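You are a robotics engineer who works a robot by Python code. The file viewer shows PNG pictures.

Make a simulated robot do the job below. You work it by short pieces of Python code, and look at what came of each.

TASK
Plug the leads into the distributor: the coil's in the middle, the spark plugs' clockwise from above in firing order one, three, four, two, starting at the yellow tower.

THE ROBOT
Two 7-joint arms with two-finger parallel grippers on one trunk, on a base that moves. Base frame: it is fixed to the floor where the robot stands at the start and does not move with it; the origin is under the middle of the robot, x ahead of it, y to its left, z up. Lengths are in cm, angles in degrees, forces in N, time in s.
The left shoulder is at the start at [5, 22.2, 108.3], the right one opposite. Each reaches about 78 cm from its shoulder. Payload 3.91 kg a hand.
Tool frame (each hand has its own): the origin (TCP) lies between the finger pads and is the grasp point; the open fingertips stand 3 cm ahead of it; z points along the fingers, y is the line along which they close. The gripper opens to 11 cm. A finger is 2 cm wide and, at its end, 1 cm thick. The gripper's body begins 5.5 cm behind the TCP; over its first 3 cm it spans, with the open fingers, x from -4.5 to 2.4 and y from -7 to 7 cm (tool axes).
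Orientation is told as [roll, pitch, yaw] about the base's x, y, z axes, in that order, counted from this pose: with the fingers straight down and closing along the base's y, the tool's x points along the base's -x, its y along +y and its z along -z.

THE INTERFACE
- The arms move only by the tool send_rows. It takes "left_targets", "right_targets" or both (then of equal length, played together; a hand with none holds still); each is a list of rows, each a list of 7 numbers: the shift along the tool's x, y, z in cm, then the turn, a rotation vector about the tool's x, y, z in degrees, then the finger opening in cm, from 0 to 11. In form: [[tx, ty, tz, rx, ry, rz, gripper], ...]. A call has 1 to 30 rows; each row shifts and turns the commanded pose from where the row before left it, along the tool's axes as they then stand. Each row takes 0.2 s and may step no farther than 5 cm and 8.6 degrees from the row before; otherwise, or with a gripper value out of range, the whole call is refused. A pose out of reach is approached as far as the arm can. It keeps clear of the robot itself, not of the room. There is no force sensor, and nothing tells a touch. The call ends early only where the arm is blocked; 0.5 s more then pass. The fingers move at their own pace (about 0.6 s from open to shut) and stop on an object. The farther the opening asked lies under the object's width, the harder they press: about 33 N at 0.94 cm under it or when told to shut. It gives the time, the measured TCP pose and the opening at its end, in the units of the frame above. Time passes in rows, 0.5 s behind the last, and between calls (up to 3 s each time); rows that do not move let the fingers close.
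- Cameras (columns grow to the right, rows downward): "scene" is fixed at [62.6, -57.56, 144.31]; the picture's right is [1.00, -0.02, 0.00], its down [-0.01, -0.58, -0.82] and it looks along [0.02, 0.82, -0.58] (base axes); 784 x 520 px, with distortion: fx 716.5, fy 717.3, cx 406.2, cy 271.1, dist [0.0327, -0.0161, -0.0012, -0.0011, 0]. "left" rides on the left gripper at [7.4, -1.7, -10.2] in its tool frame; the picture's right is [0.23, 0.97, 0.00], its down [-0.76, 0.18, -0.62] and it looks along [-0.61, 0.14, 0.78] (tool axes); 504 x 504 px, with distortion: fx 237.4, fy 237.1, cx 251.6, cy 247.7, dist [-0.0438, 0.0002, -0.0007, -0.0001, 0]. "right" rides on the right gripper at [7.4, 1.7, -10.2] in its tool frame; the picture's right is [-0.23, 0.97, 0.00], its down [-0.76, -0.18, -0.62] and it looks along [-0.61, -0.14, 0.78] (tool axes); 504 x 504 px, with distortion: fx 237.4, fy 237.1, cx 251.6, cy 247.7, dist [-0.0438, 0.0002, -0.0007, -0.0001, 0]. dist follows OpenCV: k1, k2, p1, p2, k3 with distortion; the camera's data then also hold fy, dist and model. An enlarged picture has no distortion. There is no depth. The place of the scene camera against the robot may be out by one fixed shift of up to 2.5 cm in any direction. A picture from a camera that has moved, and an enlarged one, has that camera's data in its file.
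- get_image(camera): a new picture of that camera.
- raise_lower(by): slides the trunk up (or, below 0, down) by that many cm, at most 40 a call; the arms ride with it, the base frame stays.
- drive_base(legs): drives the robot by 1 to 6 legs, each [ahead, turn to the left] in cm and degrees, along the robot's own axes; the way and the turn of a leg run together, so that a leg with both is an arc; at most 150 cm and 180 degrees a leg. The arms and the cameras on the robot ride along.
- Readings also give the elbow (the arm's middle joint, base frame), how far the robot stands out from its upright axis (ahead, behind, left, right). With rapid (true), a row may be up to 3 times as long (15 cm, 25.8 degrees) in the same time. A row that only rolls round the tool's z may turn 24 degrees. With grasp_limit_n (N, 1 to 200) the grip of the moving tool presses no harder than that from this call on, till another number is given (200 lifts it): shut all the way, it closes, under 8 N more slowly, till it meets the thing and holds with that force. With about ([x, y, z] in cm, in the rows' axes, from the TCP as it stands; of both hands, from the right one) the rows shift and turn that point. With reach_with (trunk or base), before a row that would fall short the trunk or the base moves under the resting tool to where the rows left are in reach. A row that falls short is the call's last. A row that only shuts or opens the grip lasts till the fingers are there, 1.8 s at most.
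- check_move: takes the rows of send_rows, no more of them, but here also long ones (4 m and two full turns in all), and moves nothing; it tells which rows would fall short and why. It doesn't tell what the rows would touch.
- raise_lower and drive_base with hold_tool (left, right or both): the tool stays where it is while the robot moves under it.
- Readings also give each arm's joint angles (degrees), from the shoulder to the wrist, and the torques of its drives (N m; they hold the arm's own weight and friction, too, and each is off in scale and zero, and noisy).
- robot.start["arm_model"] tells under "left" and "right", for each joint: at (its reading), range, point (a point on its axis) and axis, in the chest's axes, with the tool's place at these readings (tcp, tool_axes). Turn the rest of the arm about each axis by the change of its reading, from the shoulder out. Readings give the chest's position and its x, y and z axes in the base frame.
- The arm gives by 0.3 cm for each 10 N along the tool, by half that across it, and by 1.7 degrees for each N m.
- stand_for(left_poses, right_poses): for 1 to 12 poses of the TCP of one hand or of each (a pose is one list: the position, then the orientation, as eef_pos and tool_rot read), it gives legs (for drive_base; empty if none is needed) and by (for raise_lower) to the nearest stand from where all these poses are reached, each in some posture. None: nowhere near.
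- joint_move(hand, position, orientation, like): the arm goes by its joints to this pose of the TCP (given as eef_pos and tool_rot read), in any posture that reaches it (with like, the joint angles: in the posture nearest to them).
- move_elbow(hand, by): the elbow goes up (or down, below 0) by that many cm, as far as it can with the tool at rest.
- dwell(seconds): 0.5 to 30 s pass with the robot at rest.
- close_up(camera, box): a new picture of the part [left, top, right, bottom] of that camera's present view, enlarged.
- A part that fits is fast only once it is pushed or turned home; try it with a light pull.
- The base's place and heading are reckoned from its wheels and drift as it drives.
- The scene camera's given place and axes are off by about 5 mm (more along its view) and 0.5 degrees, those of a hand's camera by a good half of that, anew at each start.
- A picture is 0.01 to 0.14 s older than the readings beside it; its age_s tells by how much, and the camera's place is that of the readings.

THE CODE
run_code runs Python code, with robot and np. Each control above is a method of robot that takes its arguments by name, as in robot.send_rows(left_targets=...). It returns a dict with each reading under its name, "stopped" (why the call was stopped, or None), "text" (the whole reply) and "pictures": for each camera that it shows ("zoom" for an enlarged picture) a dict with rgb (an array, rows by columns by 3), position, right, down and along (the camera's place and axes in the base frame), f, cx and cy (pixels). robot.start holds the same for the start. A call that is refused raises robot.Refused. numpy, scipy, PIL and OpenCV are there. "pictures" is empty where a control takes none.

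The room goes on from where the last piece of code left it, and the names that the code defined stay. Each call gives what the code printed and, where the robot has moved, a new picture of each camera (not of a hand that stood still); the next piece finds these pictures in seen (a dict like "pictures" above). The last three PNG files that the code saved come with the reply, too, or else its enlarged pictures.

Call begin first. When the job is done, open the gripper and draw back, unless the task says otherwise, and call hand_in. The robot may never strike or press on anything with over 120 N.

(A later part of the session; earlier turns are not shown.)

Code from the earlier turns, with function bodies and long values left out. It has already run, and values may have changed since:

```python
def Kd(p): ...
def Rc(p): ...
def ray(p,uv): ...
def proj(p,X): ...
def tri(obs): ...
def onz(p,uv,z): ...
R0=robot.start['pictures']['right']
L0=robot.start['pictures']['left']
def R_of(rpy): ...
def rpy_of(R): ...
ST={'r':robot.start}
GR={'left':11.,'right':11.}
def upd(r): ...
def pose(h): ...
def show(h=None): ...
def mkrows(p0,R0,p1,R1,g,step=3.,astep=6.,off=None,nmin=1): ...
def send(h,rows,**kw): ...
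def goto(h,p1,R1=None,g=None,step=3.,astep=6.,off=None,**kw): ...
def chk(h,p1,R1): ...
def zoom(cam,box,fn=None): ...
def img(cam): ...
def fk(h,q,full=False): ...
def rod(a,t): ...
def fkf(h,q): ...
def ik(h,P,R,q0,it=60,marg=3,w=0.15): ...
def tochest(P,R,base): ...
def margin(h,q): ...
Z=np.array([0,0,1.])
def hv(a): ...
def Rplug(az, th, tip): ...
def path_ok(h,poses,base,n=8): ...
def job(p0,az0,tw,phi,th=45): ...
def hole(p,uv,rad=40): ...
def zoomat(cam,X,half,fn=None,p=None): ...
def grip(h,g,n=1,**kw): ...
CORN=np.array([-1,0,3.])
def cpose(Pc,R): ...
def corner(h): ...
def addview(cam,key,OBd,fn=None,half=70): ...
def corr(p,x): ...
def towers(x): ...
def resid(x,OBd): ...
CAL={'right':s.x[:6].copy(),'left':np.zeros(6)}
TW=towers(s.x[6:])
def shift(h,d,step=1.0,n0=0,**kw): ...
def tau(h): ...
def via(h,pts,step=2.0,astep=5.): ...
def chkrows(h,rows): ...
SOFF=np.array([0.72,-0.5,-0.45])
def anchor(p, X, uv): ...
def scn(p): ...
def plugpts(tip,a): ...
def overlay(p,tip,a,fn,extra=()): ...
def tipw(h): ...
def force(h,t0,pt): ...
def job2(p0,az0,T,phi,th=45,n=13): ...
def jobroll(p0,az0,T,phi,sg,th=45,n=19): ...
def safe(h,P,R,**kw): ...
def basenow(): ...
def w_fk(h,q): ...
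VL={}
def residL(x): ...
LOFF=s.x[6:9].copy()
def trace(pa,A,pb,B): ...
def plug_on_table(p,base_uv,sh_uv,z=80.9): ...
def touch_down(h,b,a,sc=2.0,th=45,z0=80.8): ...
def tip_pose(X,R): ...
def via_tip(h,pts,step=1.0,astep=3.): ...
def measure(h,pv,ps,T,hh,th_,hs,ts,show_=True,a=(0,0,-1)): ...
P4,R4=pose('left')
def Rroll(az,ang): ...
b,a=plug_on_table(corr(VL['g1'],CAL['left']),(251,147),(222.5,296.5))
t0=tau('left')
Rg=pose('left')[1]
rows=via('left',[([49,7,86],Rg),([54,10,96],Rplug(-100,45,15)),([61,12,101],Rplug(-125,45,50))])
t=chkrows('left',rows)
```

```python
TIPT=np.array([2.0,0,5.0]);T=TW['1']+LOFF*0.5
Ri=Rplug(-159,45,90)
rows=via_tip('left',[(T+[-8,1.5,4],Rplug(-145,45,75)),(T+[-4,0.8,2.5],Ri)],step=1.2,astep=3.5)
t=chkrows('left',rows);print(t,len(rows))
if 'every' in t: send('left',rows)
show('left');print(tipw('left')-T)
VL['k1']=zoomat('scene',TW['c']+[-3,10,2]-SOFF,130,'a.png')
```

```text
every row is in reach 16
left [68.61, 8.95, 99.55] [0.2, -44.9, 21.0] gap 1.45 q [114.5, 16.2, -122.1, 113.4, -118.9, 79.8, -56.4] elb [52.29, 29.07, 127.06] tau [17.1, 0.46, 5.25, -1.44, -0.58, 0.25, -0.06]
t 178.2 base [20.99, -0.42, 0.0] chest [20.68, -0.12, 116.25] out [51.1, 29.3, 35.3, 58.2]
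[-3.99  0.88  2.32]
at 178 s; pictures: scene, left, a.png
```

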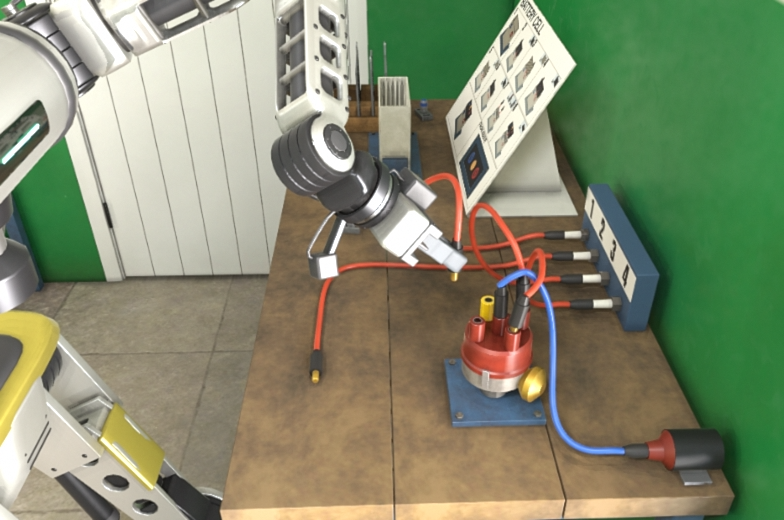

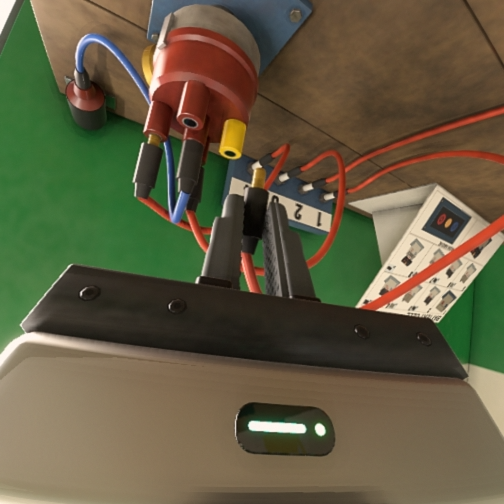

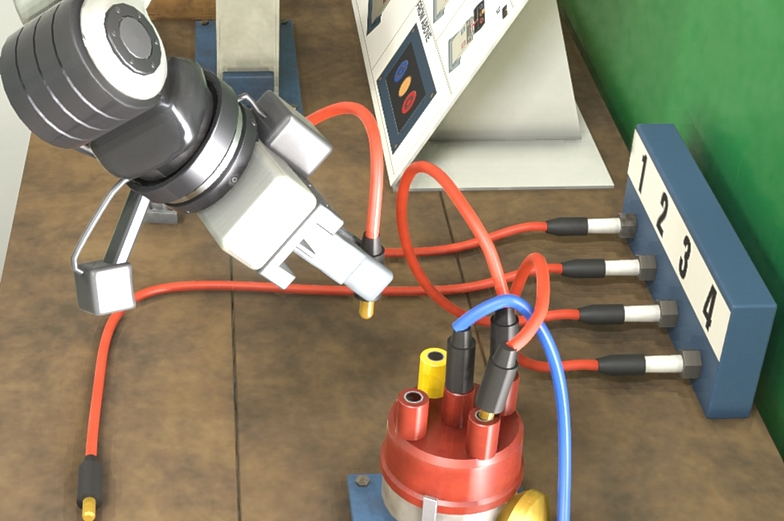

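```python
rows=via_tip('left',[(T+[-1.5,0.0,1.3],Ri),(T+[-0.15,0.35,1.0],Ri)],step=0.6)
t=chkrows('left',rows);print(t,len(rows))
if 'every' in t: send('left',rows)
show('left');print(tipw('left')-T)
VL['h1']=zoomat('left',T+[0,-0.5,2],55,'a.png')
VL['h1s']=zoomat('scene',T+[1,0,2.5]-SOFF,44,'b.png')
```

```text
every row is in reach 8
left [72.44, 8.41, 98.09] [0.0, -44.9, 21.2] gap 1.45 q [111.0, 14.3, -123.2, 103.9, -120.2, 75.7, -61.1] elb [53.45, 27.72, 125.56] tau [18.7, 0.77, 5.14, -1.66, -0.69, 0.18, -0.07]
t 180.2 base [20.99, -0.42, 0.0] chest [20.69, -0.12, 116.25] out [55.0, 29.3, 34.3, 58.2]
[-0.15  0.33  0.86]
at 180 s; pictures: scene, left, a.png, b.png
```

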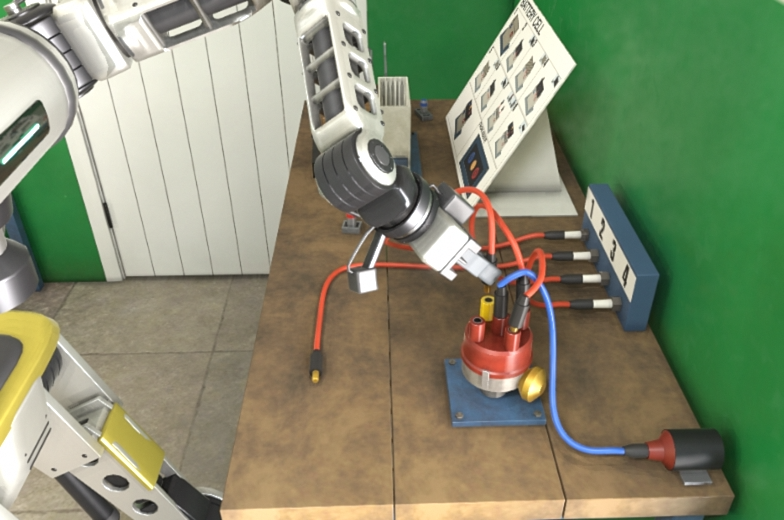

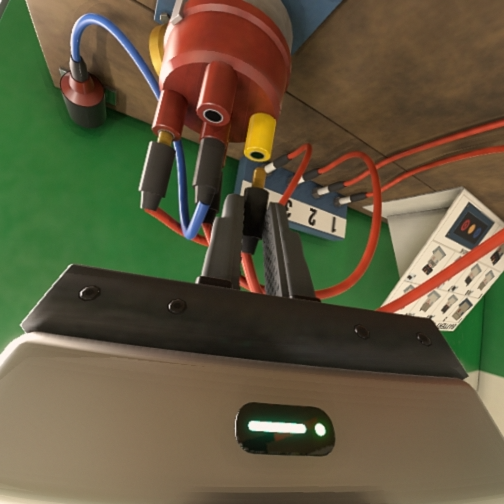

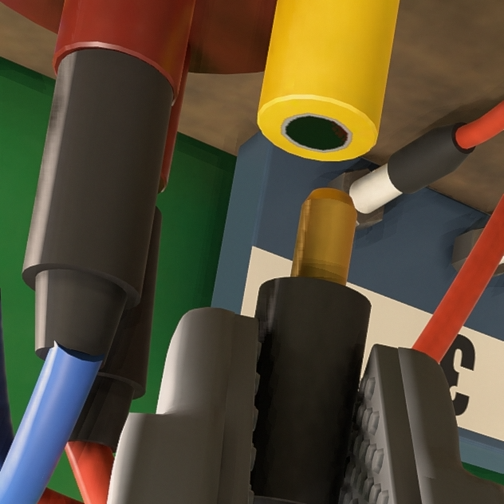

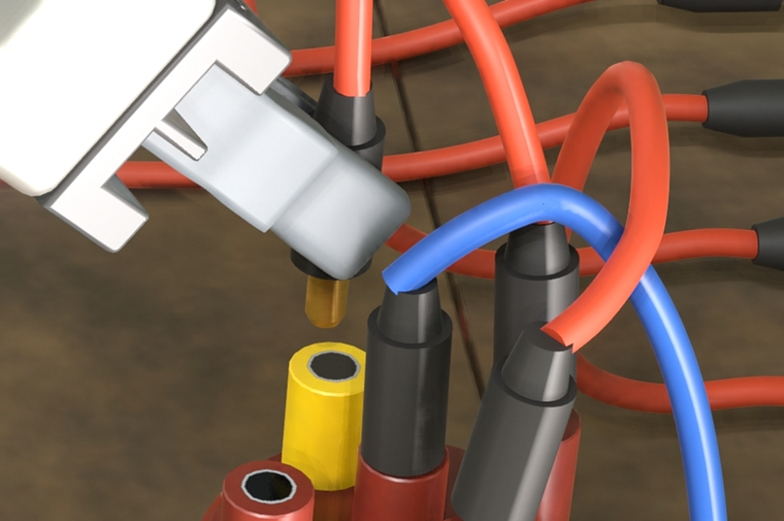

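```python
tip=measure('left',VL['h1'],VL['h1s'],T,(315.5,132.5),(329,193),(333,366),(325,320),show_=False)
overlay(anchor(scn(VL['h1s']),T,(333,366)),tip,[0,0,-1],'c.png',[T])
d=T+[0,0,0.4]-tip;shift('left',d,step=0.35)
VL['h2']=zoom('left',[215,135,305,225],'a.png')
VL['h2s']=zoomat('scene',T+[1,0,2.5]-SOFF,44,'b.png');print(tipw('left')-T)
```

```text
hole pred [310. 132.] [335. 359.]
tip-hole [-0.19  0.29  0.91] [0.02, 0.02]
[0.21 0.06 0.38]
at 181 s; pictures: scene, left, c.png, a.png, b.png
```

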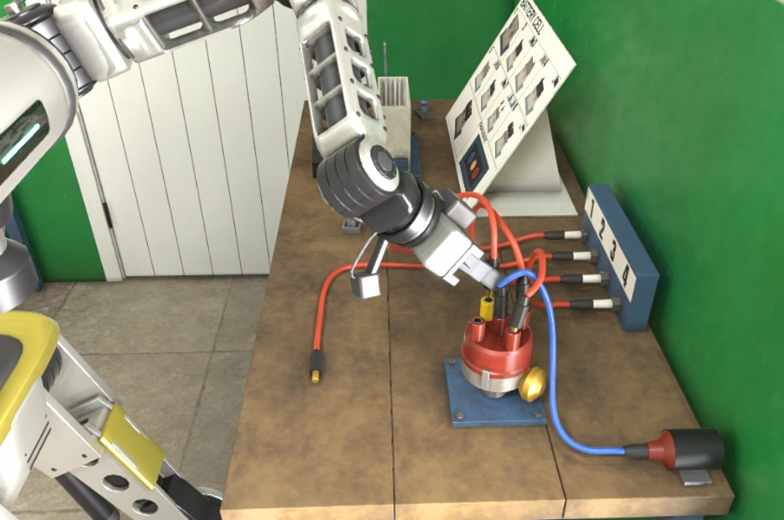

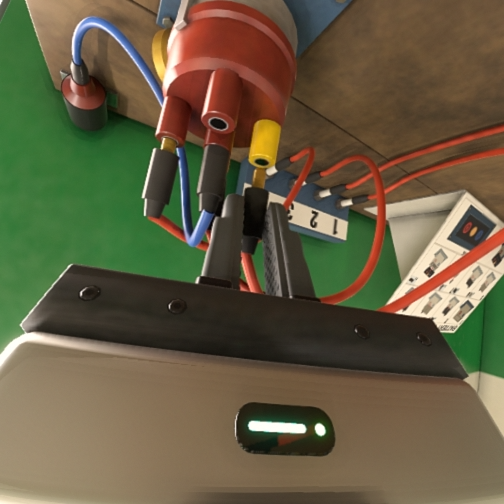

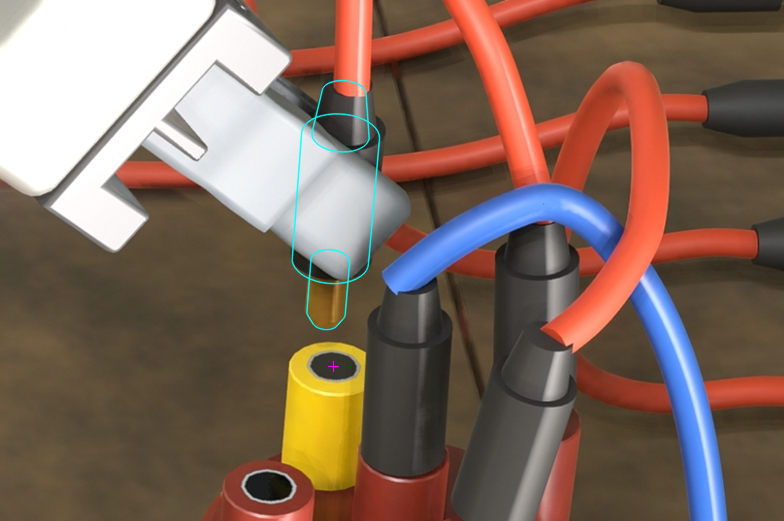

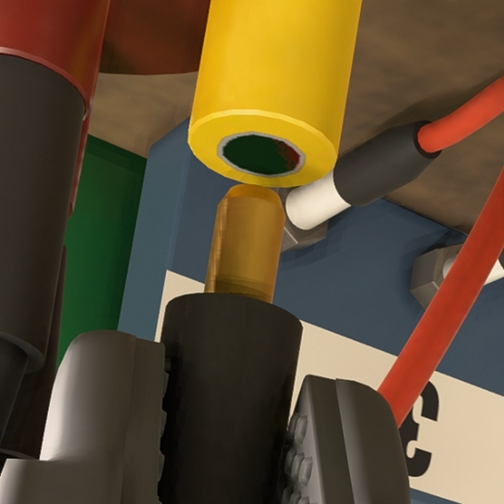

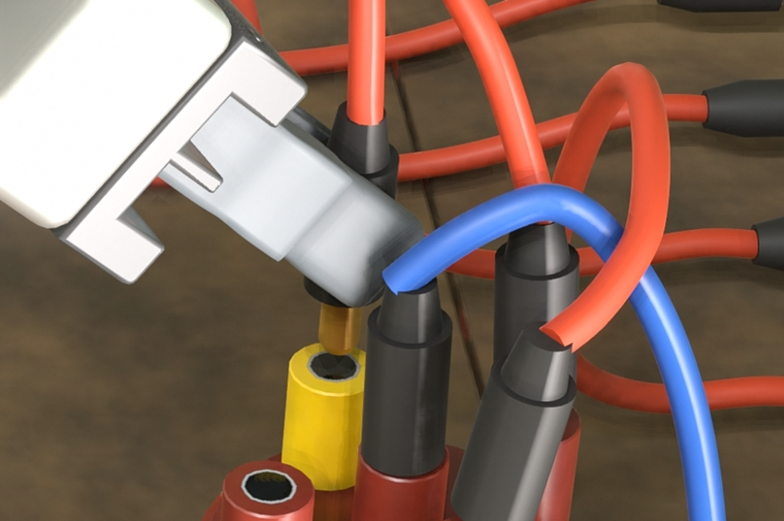

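```python
tip=measure('left',VL['h2'],VL['h2s'],T,(262,154),(252,190),(333,366),(338.5,348),show_=False)
def push(h,t0,c00,depth,fmax=19,first=7,n=18):
    for i in range(n):
        shift(h,[0,0,-0.25]);f=force(h,t0,TIPT);d=tipw(h)-c00;print(d,f,ST['r'][h+'_tool_rot'])
        if np.linalg.norm(f)>fmax or (np.linalg.norm(f)>first and d[2]>-depth+0.9):break
t0=tau('left');c00=tipw('left');hov=tip[2]-T[2]
shift('left',[T[0]-tip[0],T[1]-tip[1],-0.3]);print(tipw('left')-c00,force('left',t0,TIPT))
push('left',t0,c00,hov+1.5)
VL['h3']=zoom('left',[215,135,305,225],'a.png')
VL['h3s']=zoomat('scene',T+[1,0,2]-SOFF,44,'b.png')
```

```text
hole pred [255. 138.] [335. 359.]
tip-hole [ 0.08 -0.    0.44] [0.01, 0.01]
[-0.15  0.07 -0.2 ] [ 0.06  0.27 -0.21]
[-0.22 -0.01 -0.4 ] [0.08 0.07 0.03] [0.1, -44.9, 21.1]
[-0.19 -0.09 -0.67] [-0.33  0.34 -0.29] [0.1, -45.0, 21.1]
[-0.19 -0.05 -0.85] [-0.32 -0.6  -2.64] [0.2, -45.1, 21.2]
[-0.21  0.05 -1.18] [ 0.35 -0.63 -3.89] [0.2, -45.1, 21.1]
[-0.16  0.15 -1.15] [ 1.04 -0.32 -4.62] [0.1, -45.1, 21.1]
[-0.15 -0.02 -1.39] [ 1.52 -1.47 -7.61] [0.3, -45.5, 21.2]
[-0.05  0.15 -1.53] [  2.27  -0.73 -11.54] [0.2, -45.7, 21.3]
[-0.04  0.04 -1.52] [  3.06  -0.42 -14.94] [0.0, -45.8, 21.4]
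[-0.11  0.01 -1.9 ] [  1.99  -0.72 -12.51] [0.2, -45.7, 21.2]
[-0.1  -0.01 -1.9 ] [  1.65  -0.11 -16.6 ] [0.0, -45.9, 21.2]
[-0.1  0.  -1.9] [  5.75  -0.54 -24.41] [0.1, -46.1, 21.3]
at 187 s; pictures: scene, left, a.png, b.png
```

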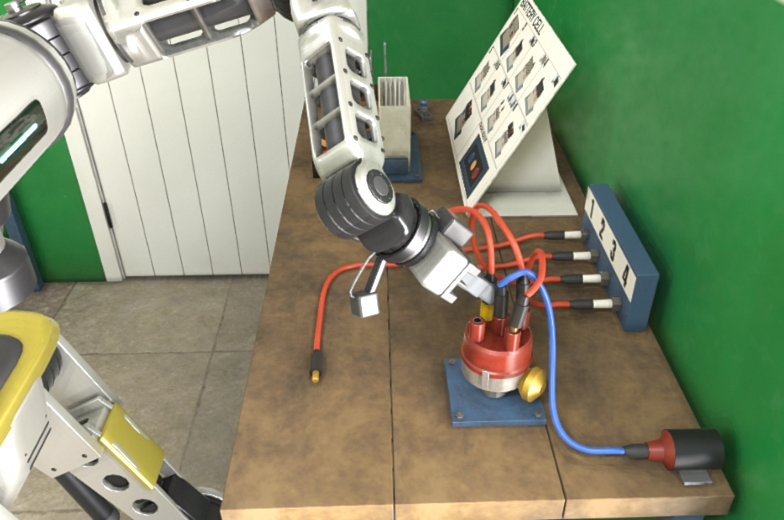

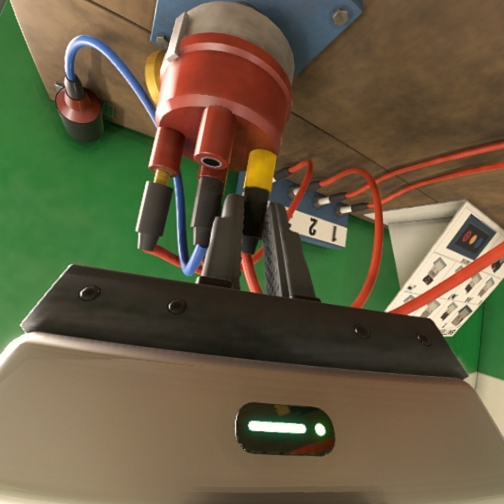

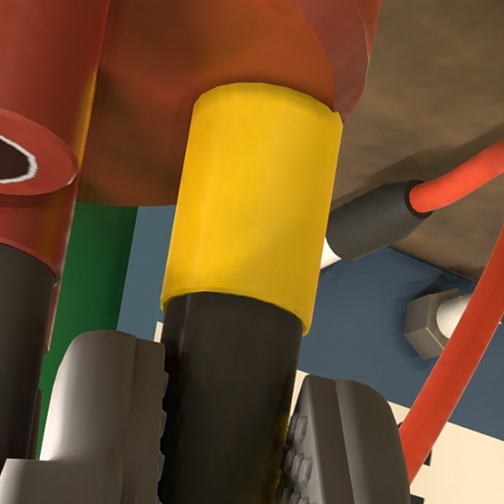

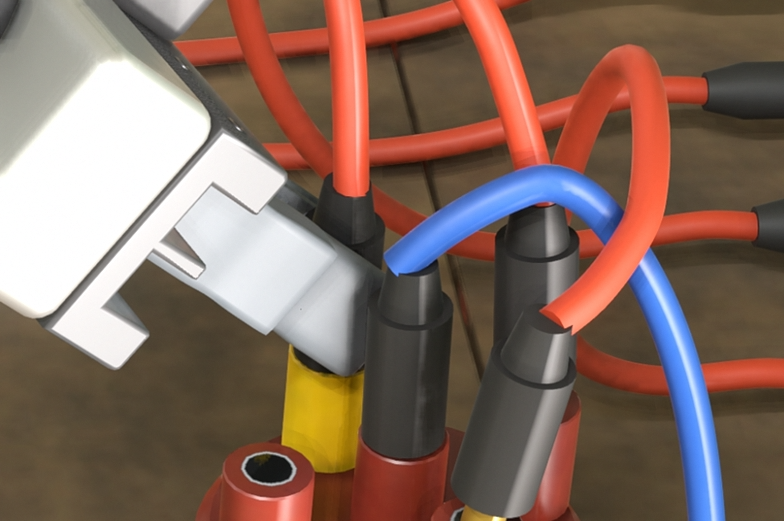

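```python
def pulltest(h,t0,c00,up0,pull=4.0):
    shift(h,[0,0,up0],step=0.4);d0=tipw(h)-c00;print(d0,force(h,t0,TIPT))
    for i in range(9):
        shift(h,[0,0,0.12]);f=force(h,t0,TIPT);d=tipw(h)-c00;print(d,f)
        if f[2]>pull or d[2]>d0[2]+0.25:break
    for i in range(4):
        shift(h,[0,0,-0.12]);f=force(h,t0,TIPT);print('back',tipw(h)-c00,f)
        if f[2]<1.0:break
pulltest('left',t0,c00,0.75)
grip('left',1.95,3);P1,R1=pose('left');print(P1,ST['r']['left_finger_gap'],force('left',t0,TIPT))
VL['h4']=zoom('left',[215,135,305,225],'c.png')
shift('left',-R1[:,2]*3,step=0.6);shift('left',-R1[:,2]*5,step=1.5);show('left')
VL['k1']=zoomat('scene',TW['c']+[0,6,3]-SOFF,90,'a.png')
VL['k2']=zoomat('left',TW['c']+[0,2,2],90,'b.png')
```

```text
[-0.11  0.   -1.9 ] [-0.94  0.25 -6.05]
[-0.11  0.   -1.9 ] [-1.74 -0.36 -1.94]
[-0.11 -0.01 -1.9 ] [-0.6  -0.03 -3.59]
[-0.11  0.   -1.9 ] [-1.66 -0.11  2.08]
[-0.11  0.11 -1.89] [-3.04 -0.24  7.14]
back [-0.11  0.11 -1.88] [-0.5  -1.01  5.05]
back [-0.11  0.12 -1.89] [ 1.14 -1.64  2.14]
back [-0.11  0.13 -1.89] [ 1.38 -1.2  -0.47]
[72.77  8.16 95.59] 1.91 [-1.23  0.06  0.92]
left [67.31, 6.29, 101.18] [0.3, -45.1, 21.1] gap 1.91 q [114.9, 12.4, -118.1, 112.5, -115.3, 83.5, -55.7] elb [52.78, 26.9, 127.79] tau [16.8, 0.97, 5.08, -1.45, -0.56, 0.27, 0.0]
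t 193.6 base [20.99, -0.42, 0.0] chest [20.73, -0.03, 116.25] out [49.9, 29.3, 33.2, 58.2]
at 194 s; pictures: scene, left, c.png, a.png, b.png
```

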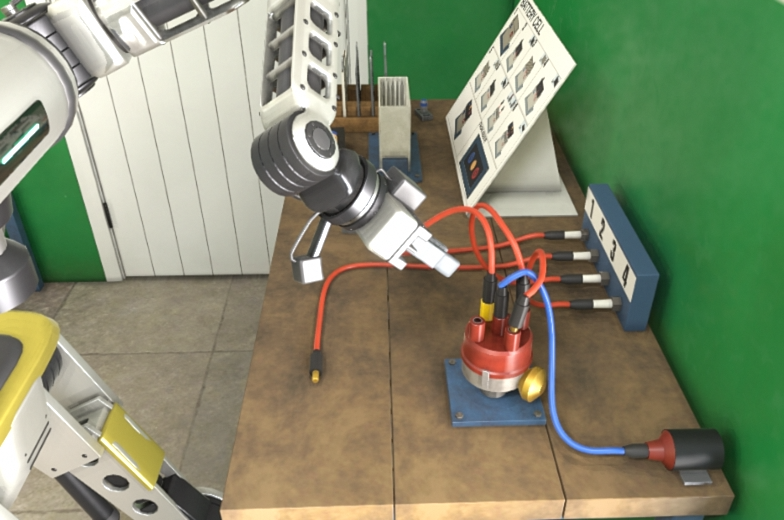

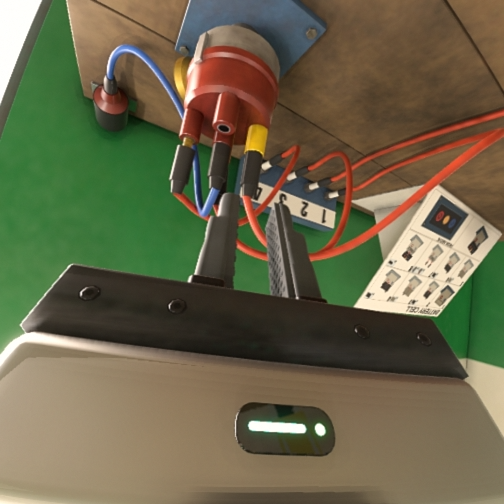

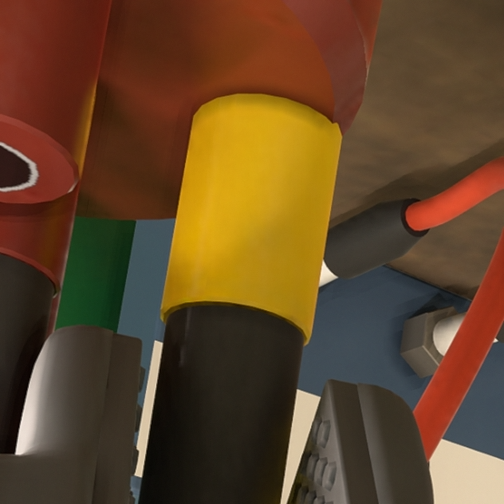

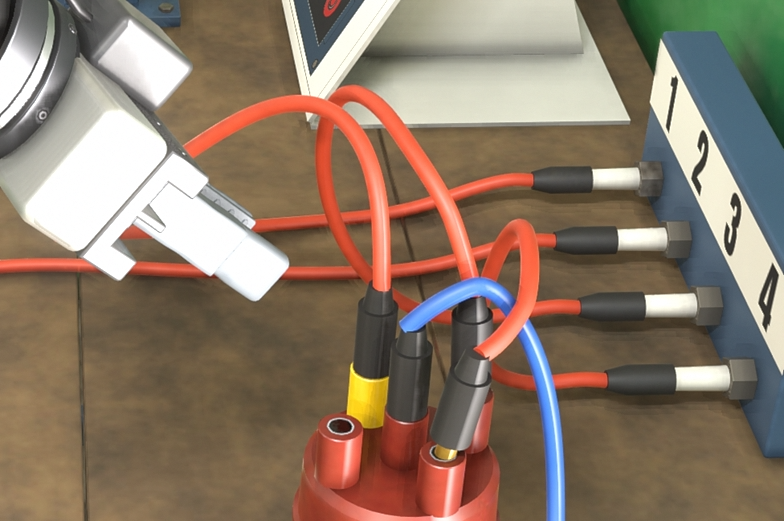

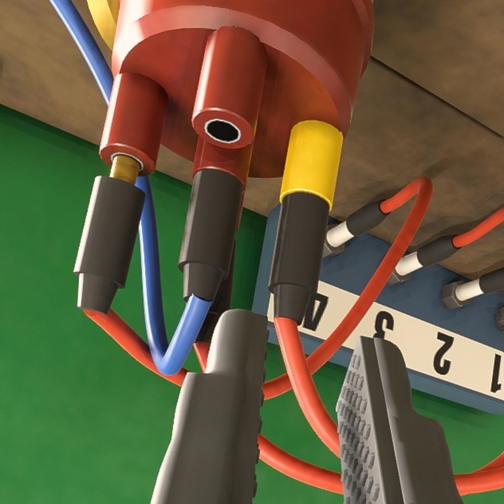

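```python
VL['p4']=zoomat('left',TW['4']+[0.5,0,2],45,'a.png')
VL['p4s']=zoomat('scene',TW['4']+[0.5,1,2]-SOFF,44,'b.png')
```

```text
at 194 s; pictures: a.png, b.png
```

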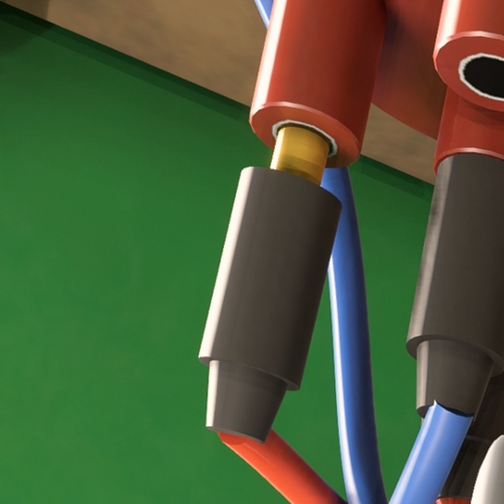

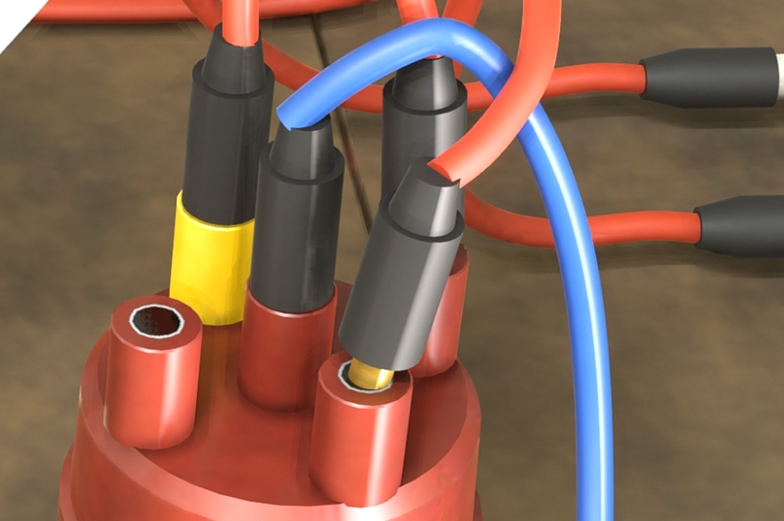

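```python
T=TW['4']
ph=anchor(corr(VL['p4'],CAL['left']),T,(306,139));qs=anchor(scn(VL['p4s']),T,(365,376))
B4,e1=tri([(ph,(292,187)),(qs,(380,345))]);S4,e2=tri([(ph,(249,373)),(qs,(422,216))]);E4,e3=tri([(ph,(235.5,434)),(qs,(436,174))])
print(B4-T,S4-T,E4-T,e1,e2,e3,np.linalg.norm(S4-B4))
a4=(B4-E4)/np.linalg.norm(B4-E4);print(a4,np.degrees(np.arccos(-a4[2])),np.degrees(np.arctan2(-a4[1],-a4[0])))
tip4=B4+1.5*a4;print(tip4-T)
overlay(ph,tip4,a4,'a.png',[T]);overlay(qs,tip4,a4,'b.png',[T])
print('left-arm frame offset of T4',ph['position']-corr(VL['p4'],CAL['left'])['position'],P4+R4@np.array([1.95,0,4.93])-T)
```

```text
[ 0.21 -0.02  0.76] [0.72 0.   3.79] [0.89 0.01 4.77] [0.01, 0.01] [0.03, 0.03] [0.02, 0.02] 3.0692815600107006
[-0.17 -0.01 -0.99] 9.638975964977803 2.492543246669186
[-0.04 -0.03 -0.72]
left-arm frame offset of T4 [-0.   -0.3  -0.11] [-0.1   0.05 -0.54]
at 194 s; pictures: a.png, b.png
```

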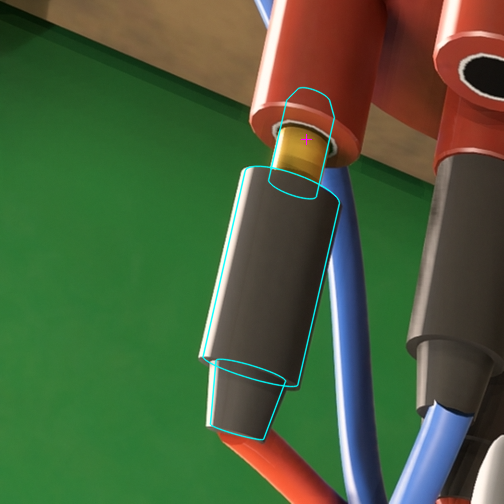

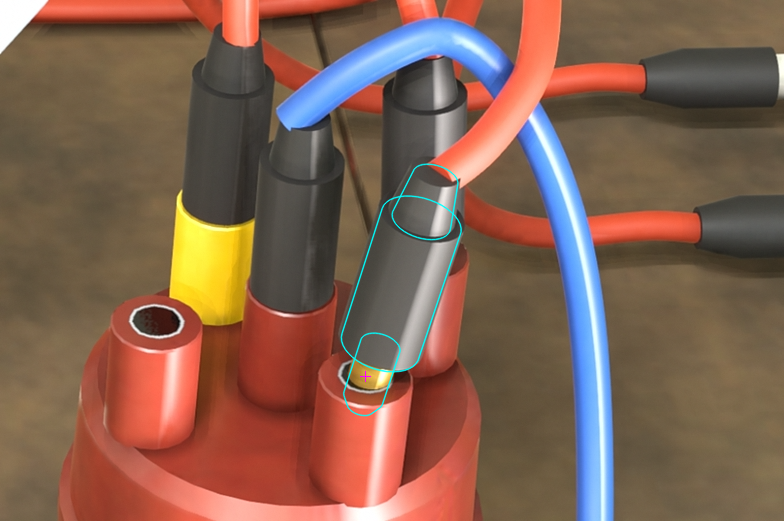

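```python
def rot_to(a,b):
    v=np.cross(a,b);s=np.linalg.norm(v);return np.eye(3) if s<1e-9 else rod(v/s,np.arctan2(s,a@b))
TIPT=np.array([1.95,0,4.93]);LO=np.array([0,0.17,0.08]);T=TW['4']+LO
Rt=rot_to(-Z,a4)@Ri;X=tip4+LO
GR['left']=2.2
rows=via_tip('left',[(X-Rt[:,2]*8,Rt),(X-Rt[:,2]*2.5,Rt)],step=1.0)
t=chkrows('left',rows);print(t,len(rows))
if 'every' in t: send('left',rows)
show('left');print(tipw('left')-(X-Rt[:,2]*2.5))
VL['r1']=zoom('left',[205,135,325,255],'a.png')
VL['r1s']=zoomat('scene',TW['4']+[0,1,3]-SOFF,44,'b.png')
```

```text
every row is in reach 14
left [74.2, 1.85, 98.74] [3.2, -36.1, 18.7] gap 2.21 q [106.8, 4.4, -115.6, 85.7, -107.0, 77.0, -75.2] elb [54.54, 22.71, 124.27] tau [19.45, 0.68, 5.45, -1.38, -0.56, 0.12, 0.03]
t 196.9 base [20.99, -0.42, 0.0] chest [20.73, -0.03, 116.26] out [56.5, 29.3, 29.3, 58.2]
[ 0.14 -0.29  0.04]
at 197 s; pictures: scene, left, a.png, b.png
```

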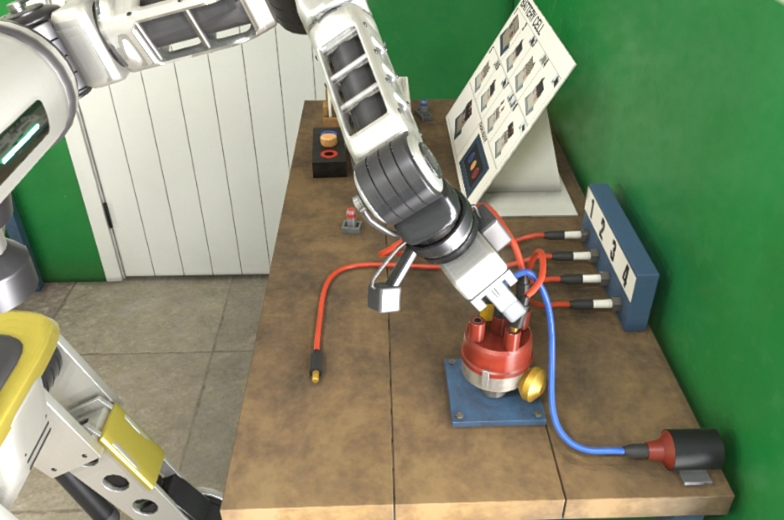

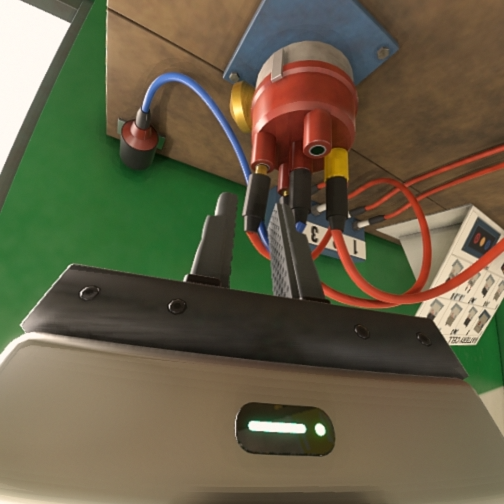

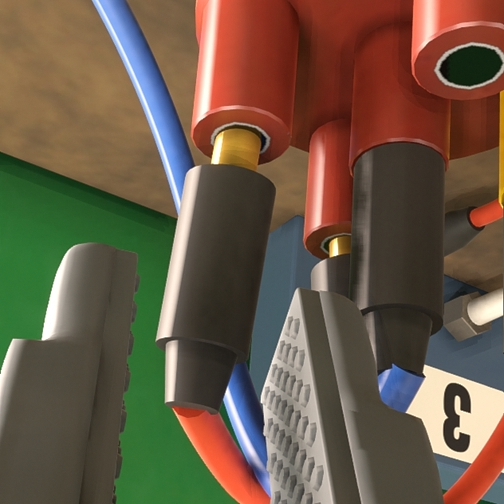

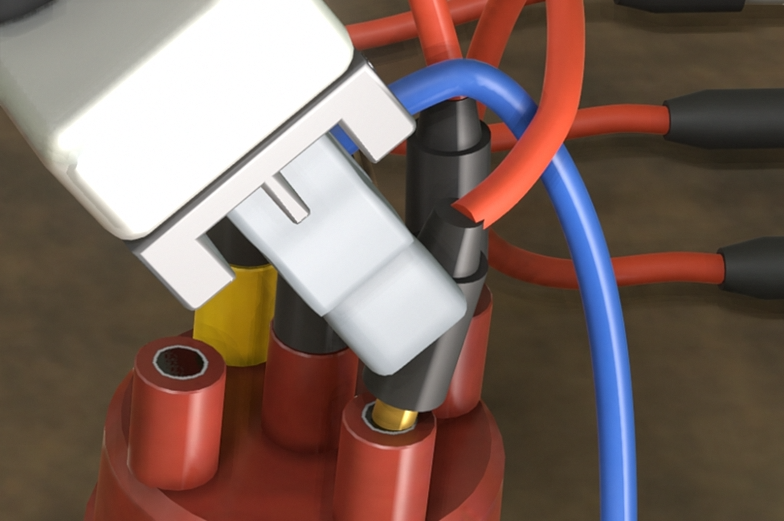

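```python
CAMT={'left':dict(position=np.array([7.4,-1.7,-10.2])),'right':dict(position=np.array([7.4,1.7,-10.2]))}
for h,p0 in (('left',L0),('right',R0)):
    Rr=R_of(robot.start[h+'_tool_rot']);Pp=np.array(robot.start[h+'_eef_pos'])
    CAMT[h].update(right=Rr.T@p0['right'],down=Rr.T@p0['down'],along=Rr.T@p0['along'])
def intool(h,p):
    q=dict(p);q.update(CAMT[h]);return corr(q,CAL[h])
def at_y0(h,p,uv,Xguess):
    o,v=ray(intool(h,p),uv);return o+v*((np.array(Xguess)-o)@v)
aT=np.array([.7071,0,.7071])
# bias from a gripped plug
gb=at_y0('left',VL['g3'],(259,210),np.array([2.0,0,5.0])-1.5*aT);gs=at_y0('left',VL['g3'],(233,421),np.array([2.0,0,5.0])-4.5*aT);print(gb,gs)
YB=(gb[1]+gs[1])/2
p,R=pose('left')
Bt=at_y0('left',VL['r1'],(231.5,177.5),R.T@(B4+LO-p));St=at_y0('left',VL['r1'],(203,349.5),R.T@(S4+LO-p));print(Bt,St,R.T@(B4+LO-p),R.T@(S4+LO-p))
dy=(Bt[1]*0.35+St[1]*0.65)-YB;mv=Bt-(TIPT-1.5*aT);mv[1]=dy;print(mv)
shift('left',R@np.array([mv[0],mv[1],0]),step=0.5);t0=tau('left')
shift('left',R@np.array([0,0,mv[2]]),step=0.5);print(force('left',t0,CORN))
VL['r2']=zoom('left',[200,145,310,255],'a.png')
VL['r2s']=zoomat('scene',TW['4']+[0,1,3]-SOFF,44,'b.png')
```

```text
[0.98 0.04 3.95] [-1.15  0.15  1.82]
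[0.97 0.35 6.41] [-1.22  0.35  4.24] [0.95 0.33 6.41] [-1.23  0.31  4.25]
[0.08 0.26 2.54]
[ 0.09  0.04 -0.06]
at 199 s; pictures: scene, left, a.png, b.png
```

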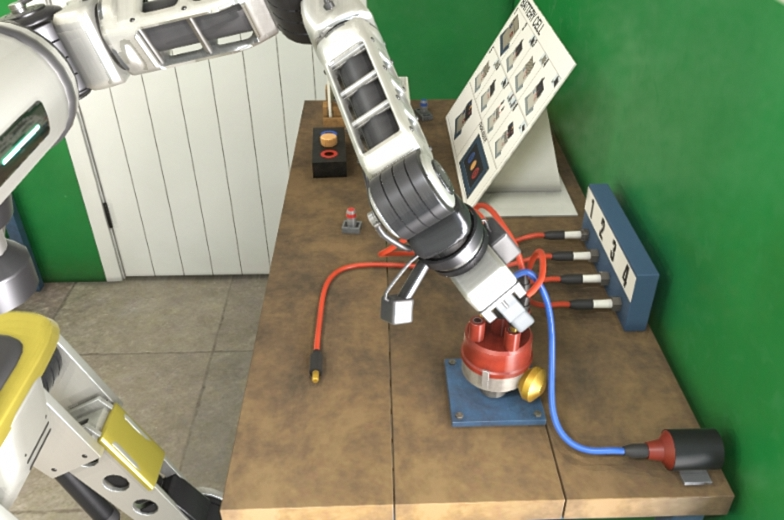

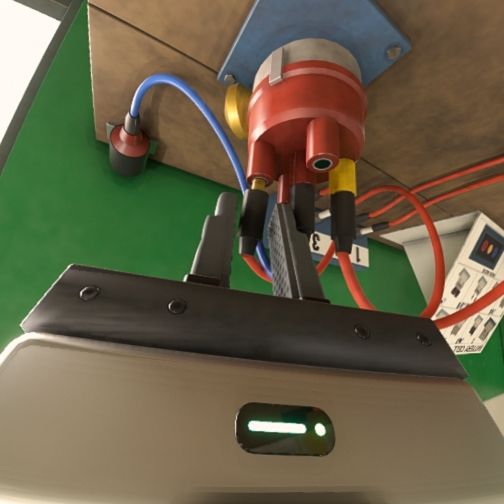

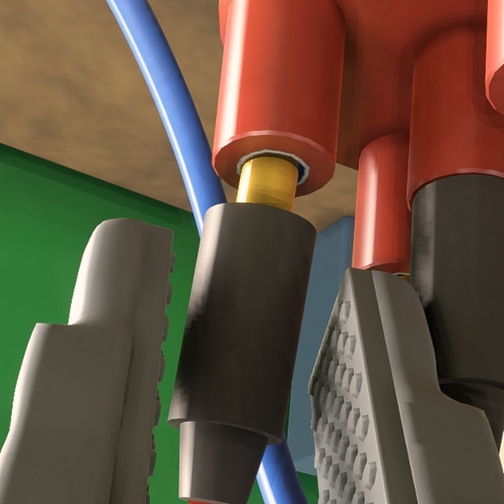

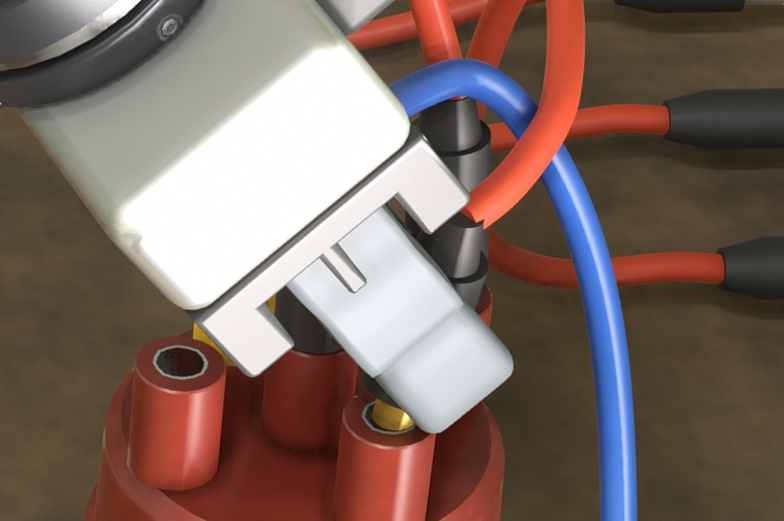

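```python
grip('left',1.75,2);grip('left',0.0,3);print(ST['r']['left_finger_gap'],force('left',t0,CORN))
p,R=pose('left');X=tipw('left');Rn=rot_to(a4,-Z)@R
rows=via_tip('left',[(X+[0.03,0.02,-0.05],Rn)],step=0.3,astep=1.5);send('left',rows);show('left')
VL['r3']=zoom('left',[200,145,310,255],'a.png')
VL['r3s']=zoomat('scene',TW['4']+[0,1,3]-SOFF,44,'b.png');print(tipw('left')-T)
```

```text
1.43 [-0.26 -0.06  0.59]
left [74.57, 2.64, 96.39] [-0.4, -44.7, 20.9] gap 1.43 q [106.0, 3.8, -121.5, 90.6, -118.3, 74.7, -63.1] elb [54.54, 22.63, 123.32] tau [19.37, 1.09, 4.94, -2.49, -1.26, 0.27, 0.04]
t 202.7 base [20.99, -0.42, 0.0] chest [20.71, -0.07, 116.19] out [57.0, 29.3, 29.3, 58.2]
[-0.07 -0.13 -0.75]
at 203 s; pictures: scene, left, a.png, b.png
```

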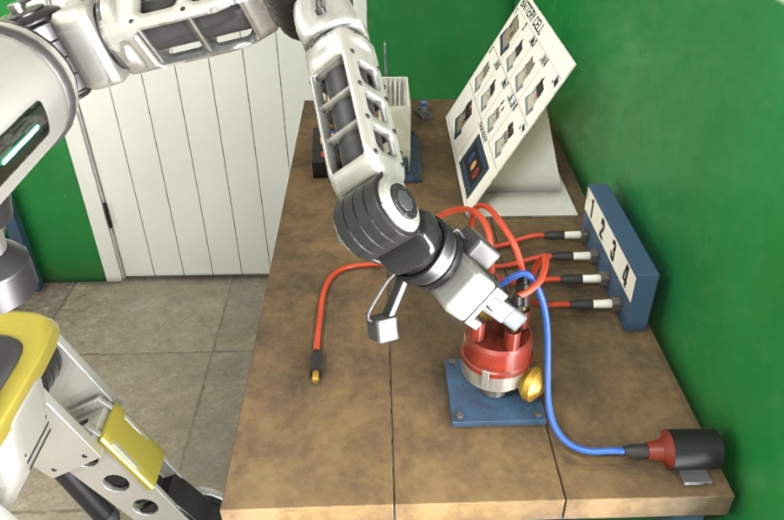

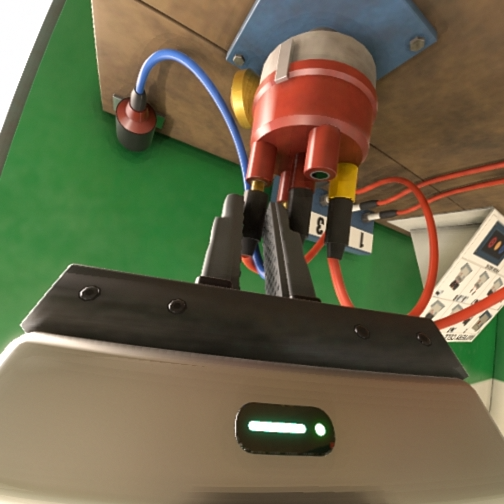

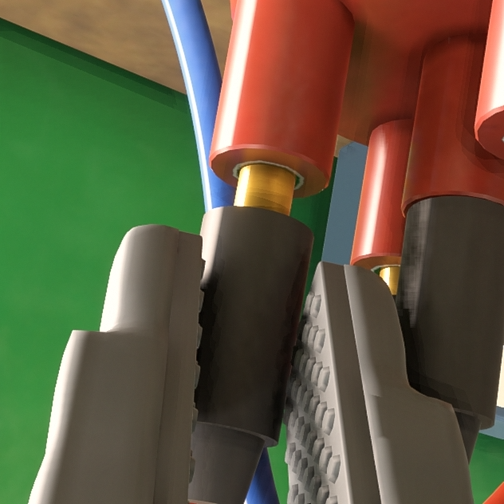

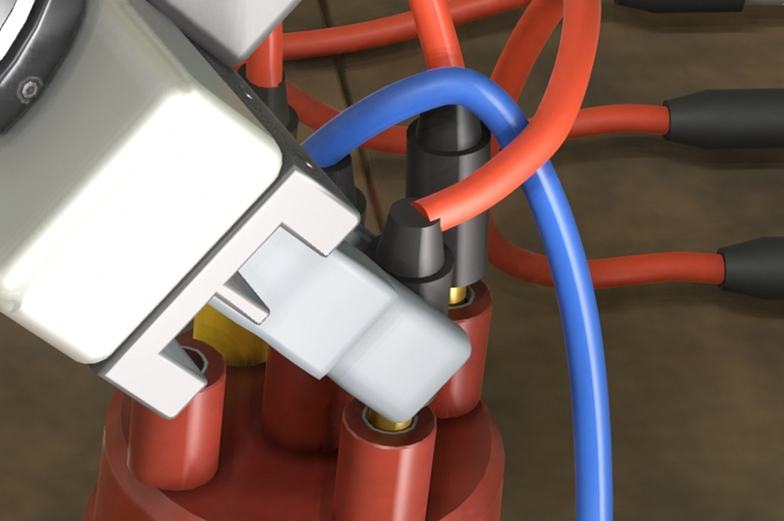

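```python
t0=tau('left');c00=tipw('left')
for i in range(6):
    shift('left',[0,0,-0.14]);f=force('left',t0,TIPT);d=tipw('left')-c00;print(d,f)
    if f[2]<-7 or d[2]<-0.28:break
shift('left',[0,0,0.15]);print(tipw('left')-c00,force('left',t0,TIPT))
grip('left',2.0,3);P4,R4=pose('left');print(P4,ST['r']['left_finger_gap'],force('left',t0,TIPT))
VL['r4']=zoom('left',[200,145,310,255],'c.png')
shift('left',-R4[:,2]*3,step=0.6);shift('left',-R4[:,2]*6,step=2);show('left')
VL['k1']=zoomat('scene',TW['c']+[0,6,3]-SOFF,90,'a.png')
VL['k2']=img('left');VL['k2z']=zoom('left',[200,80,440,320],'b.png')
```

```text
[-0.01 -0.01  0.  ] [ 0.62  0.46 -2.28]
[-0.13 -0.03 -0.11] [ 0.39  0.15 -4.26]
[-0.11  0.11 -0.12] [ 1.57  0.85 -7.66]
[-0.11  0.12 -0.12] [-1.51  1.09 -2.44]
[74.57  2.63 96.01] 2.04 [-3.81 -0.37  0.91]
left [68.56, 0.7, 102.18] [-0.8, -45.0, 21.2] gap 2.04 q [113.9, 3.4, -114.7, 101.8, -111.6, 83.9, -58.5] elb [53.35, 22.15, 127.59] tau [16.51, 1.02, 5.25, -1.77, -0.53, 0.26, -0.04]
t 207.9 base [20.99, -0.42, 0.0] chest [20.66, 0.02, 116.13] out [51.2, 29.3, 29.3, 58.2]
at 208 s; pictures: scene, left, c.png, a.png, b.png
```

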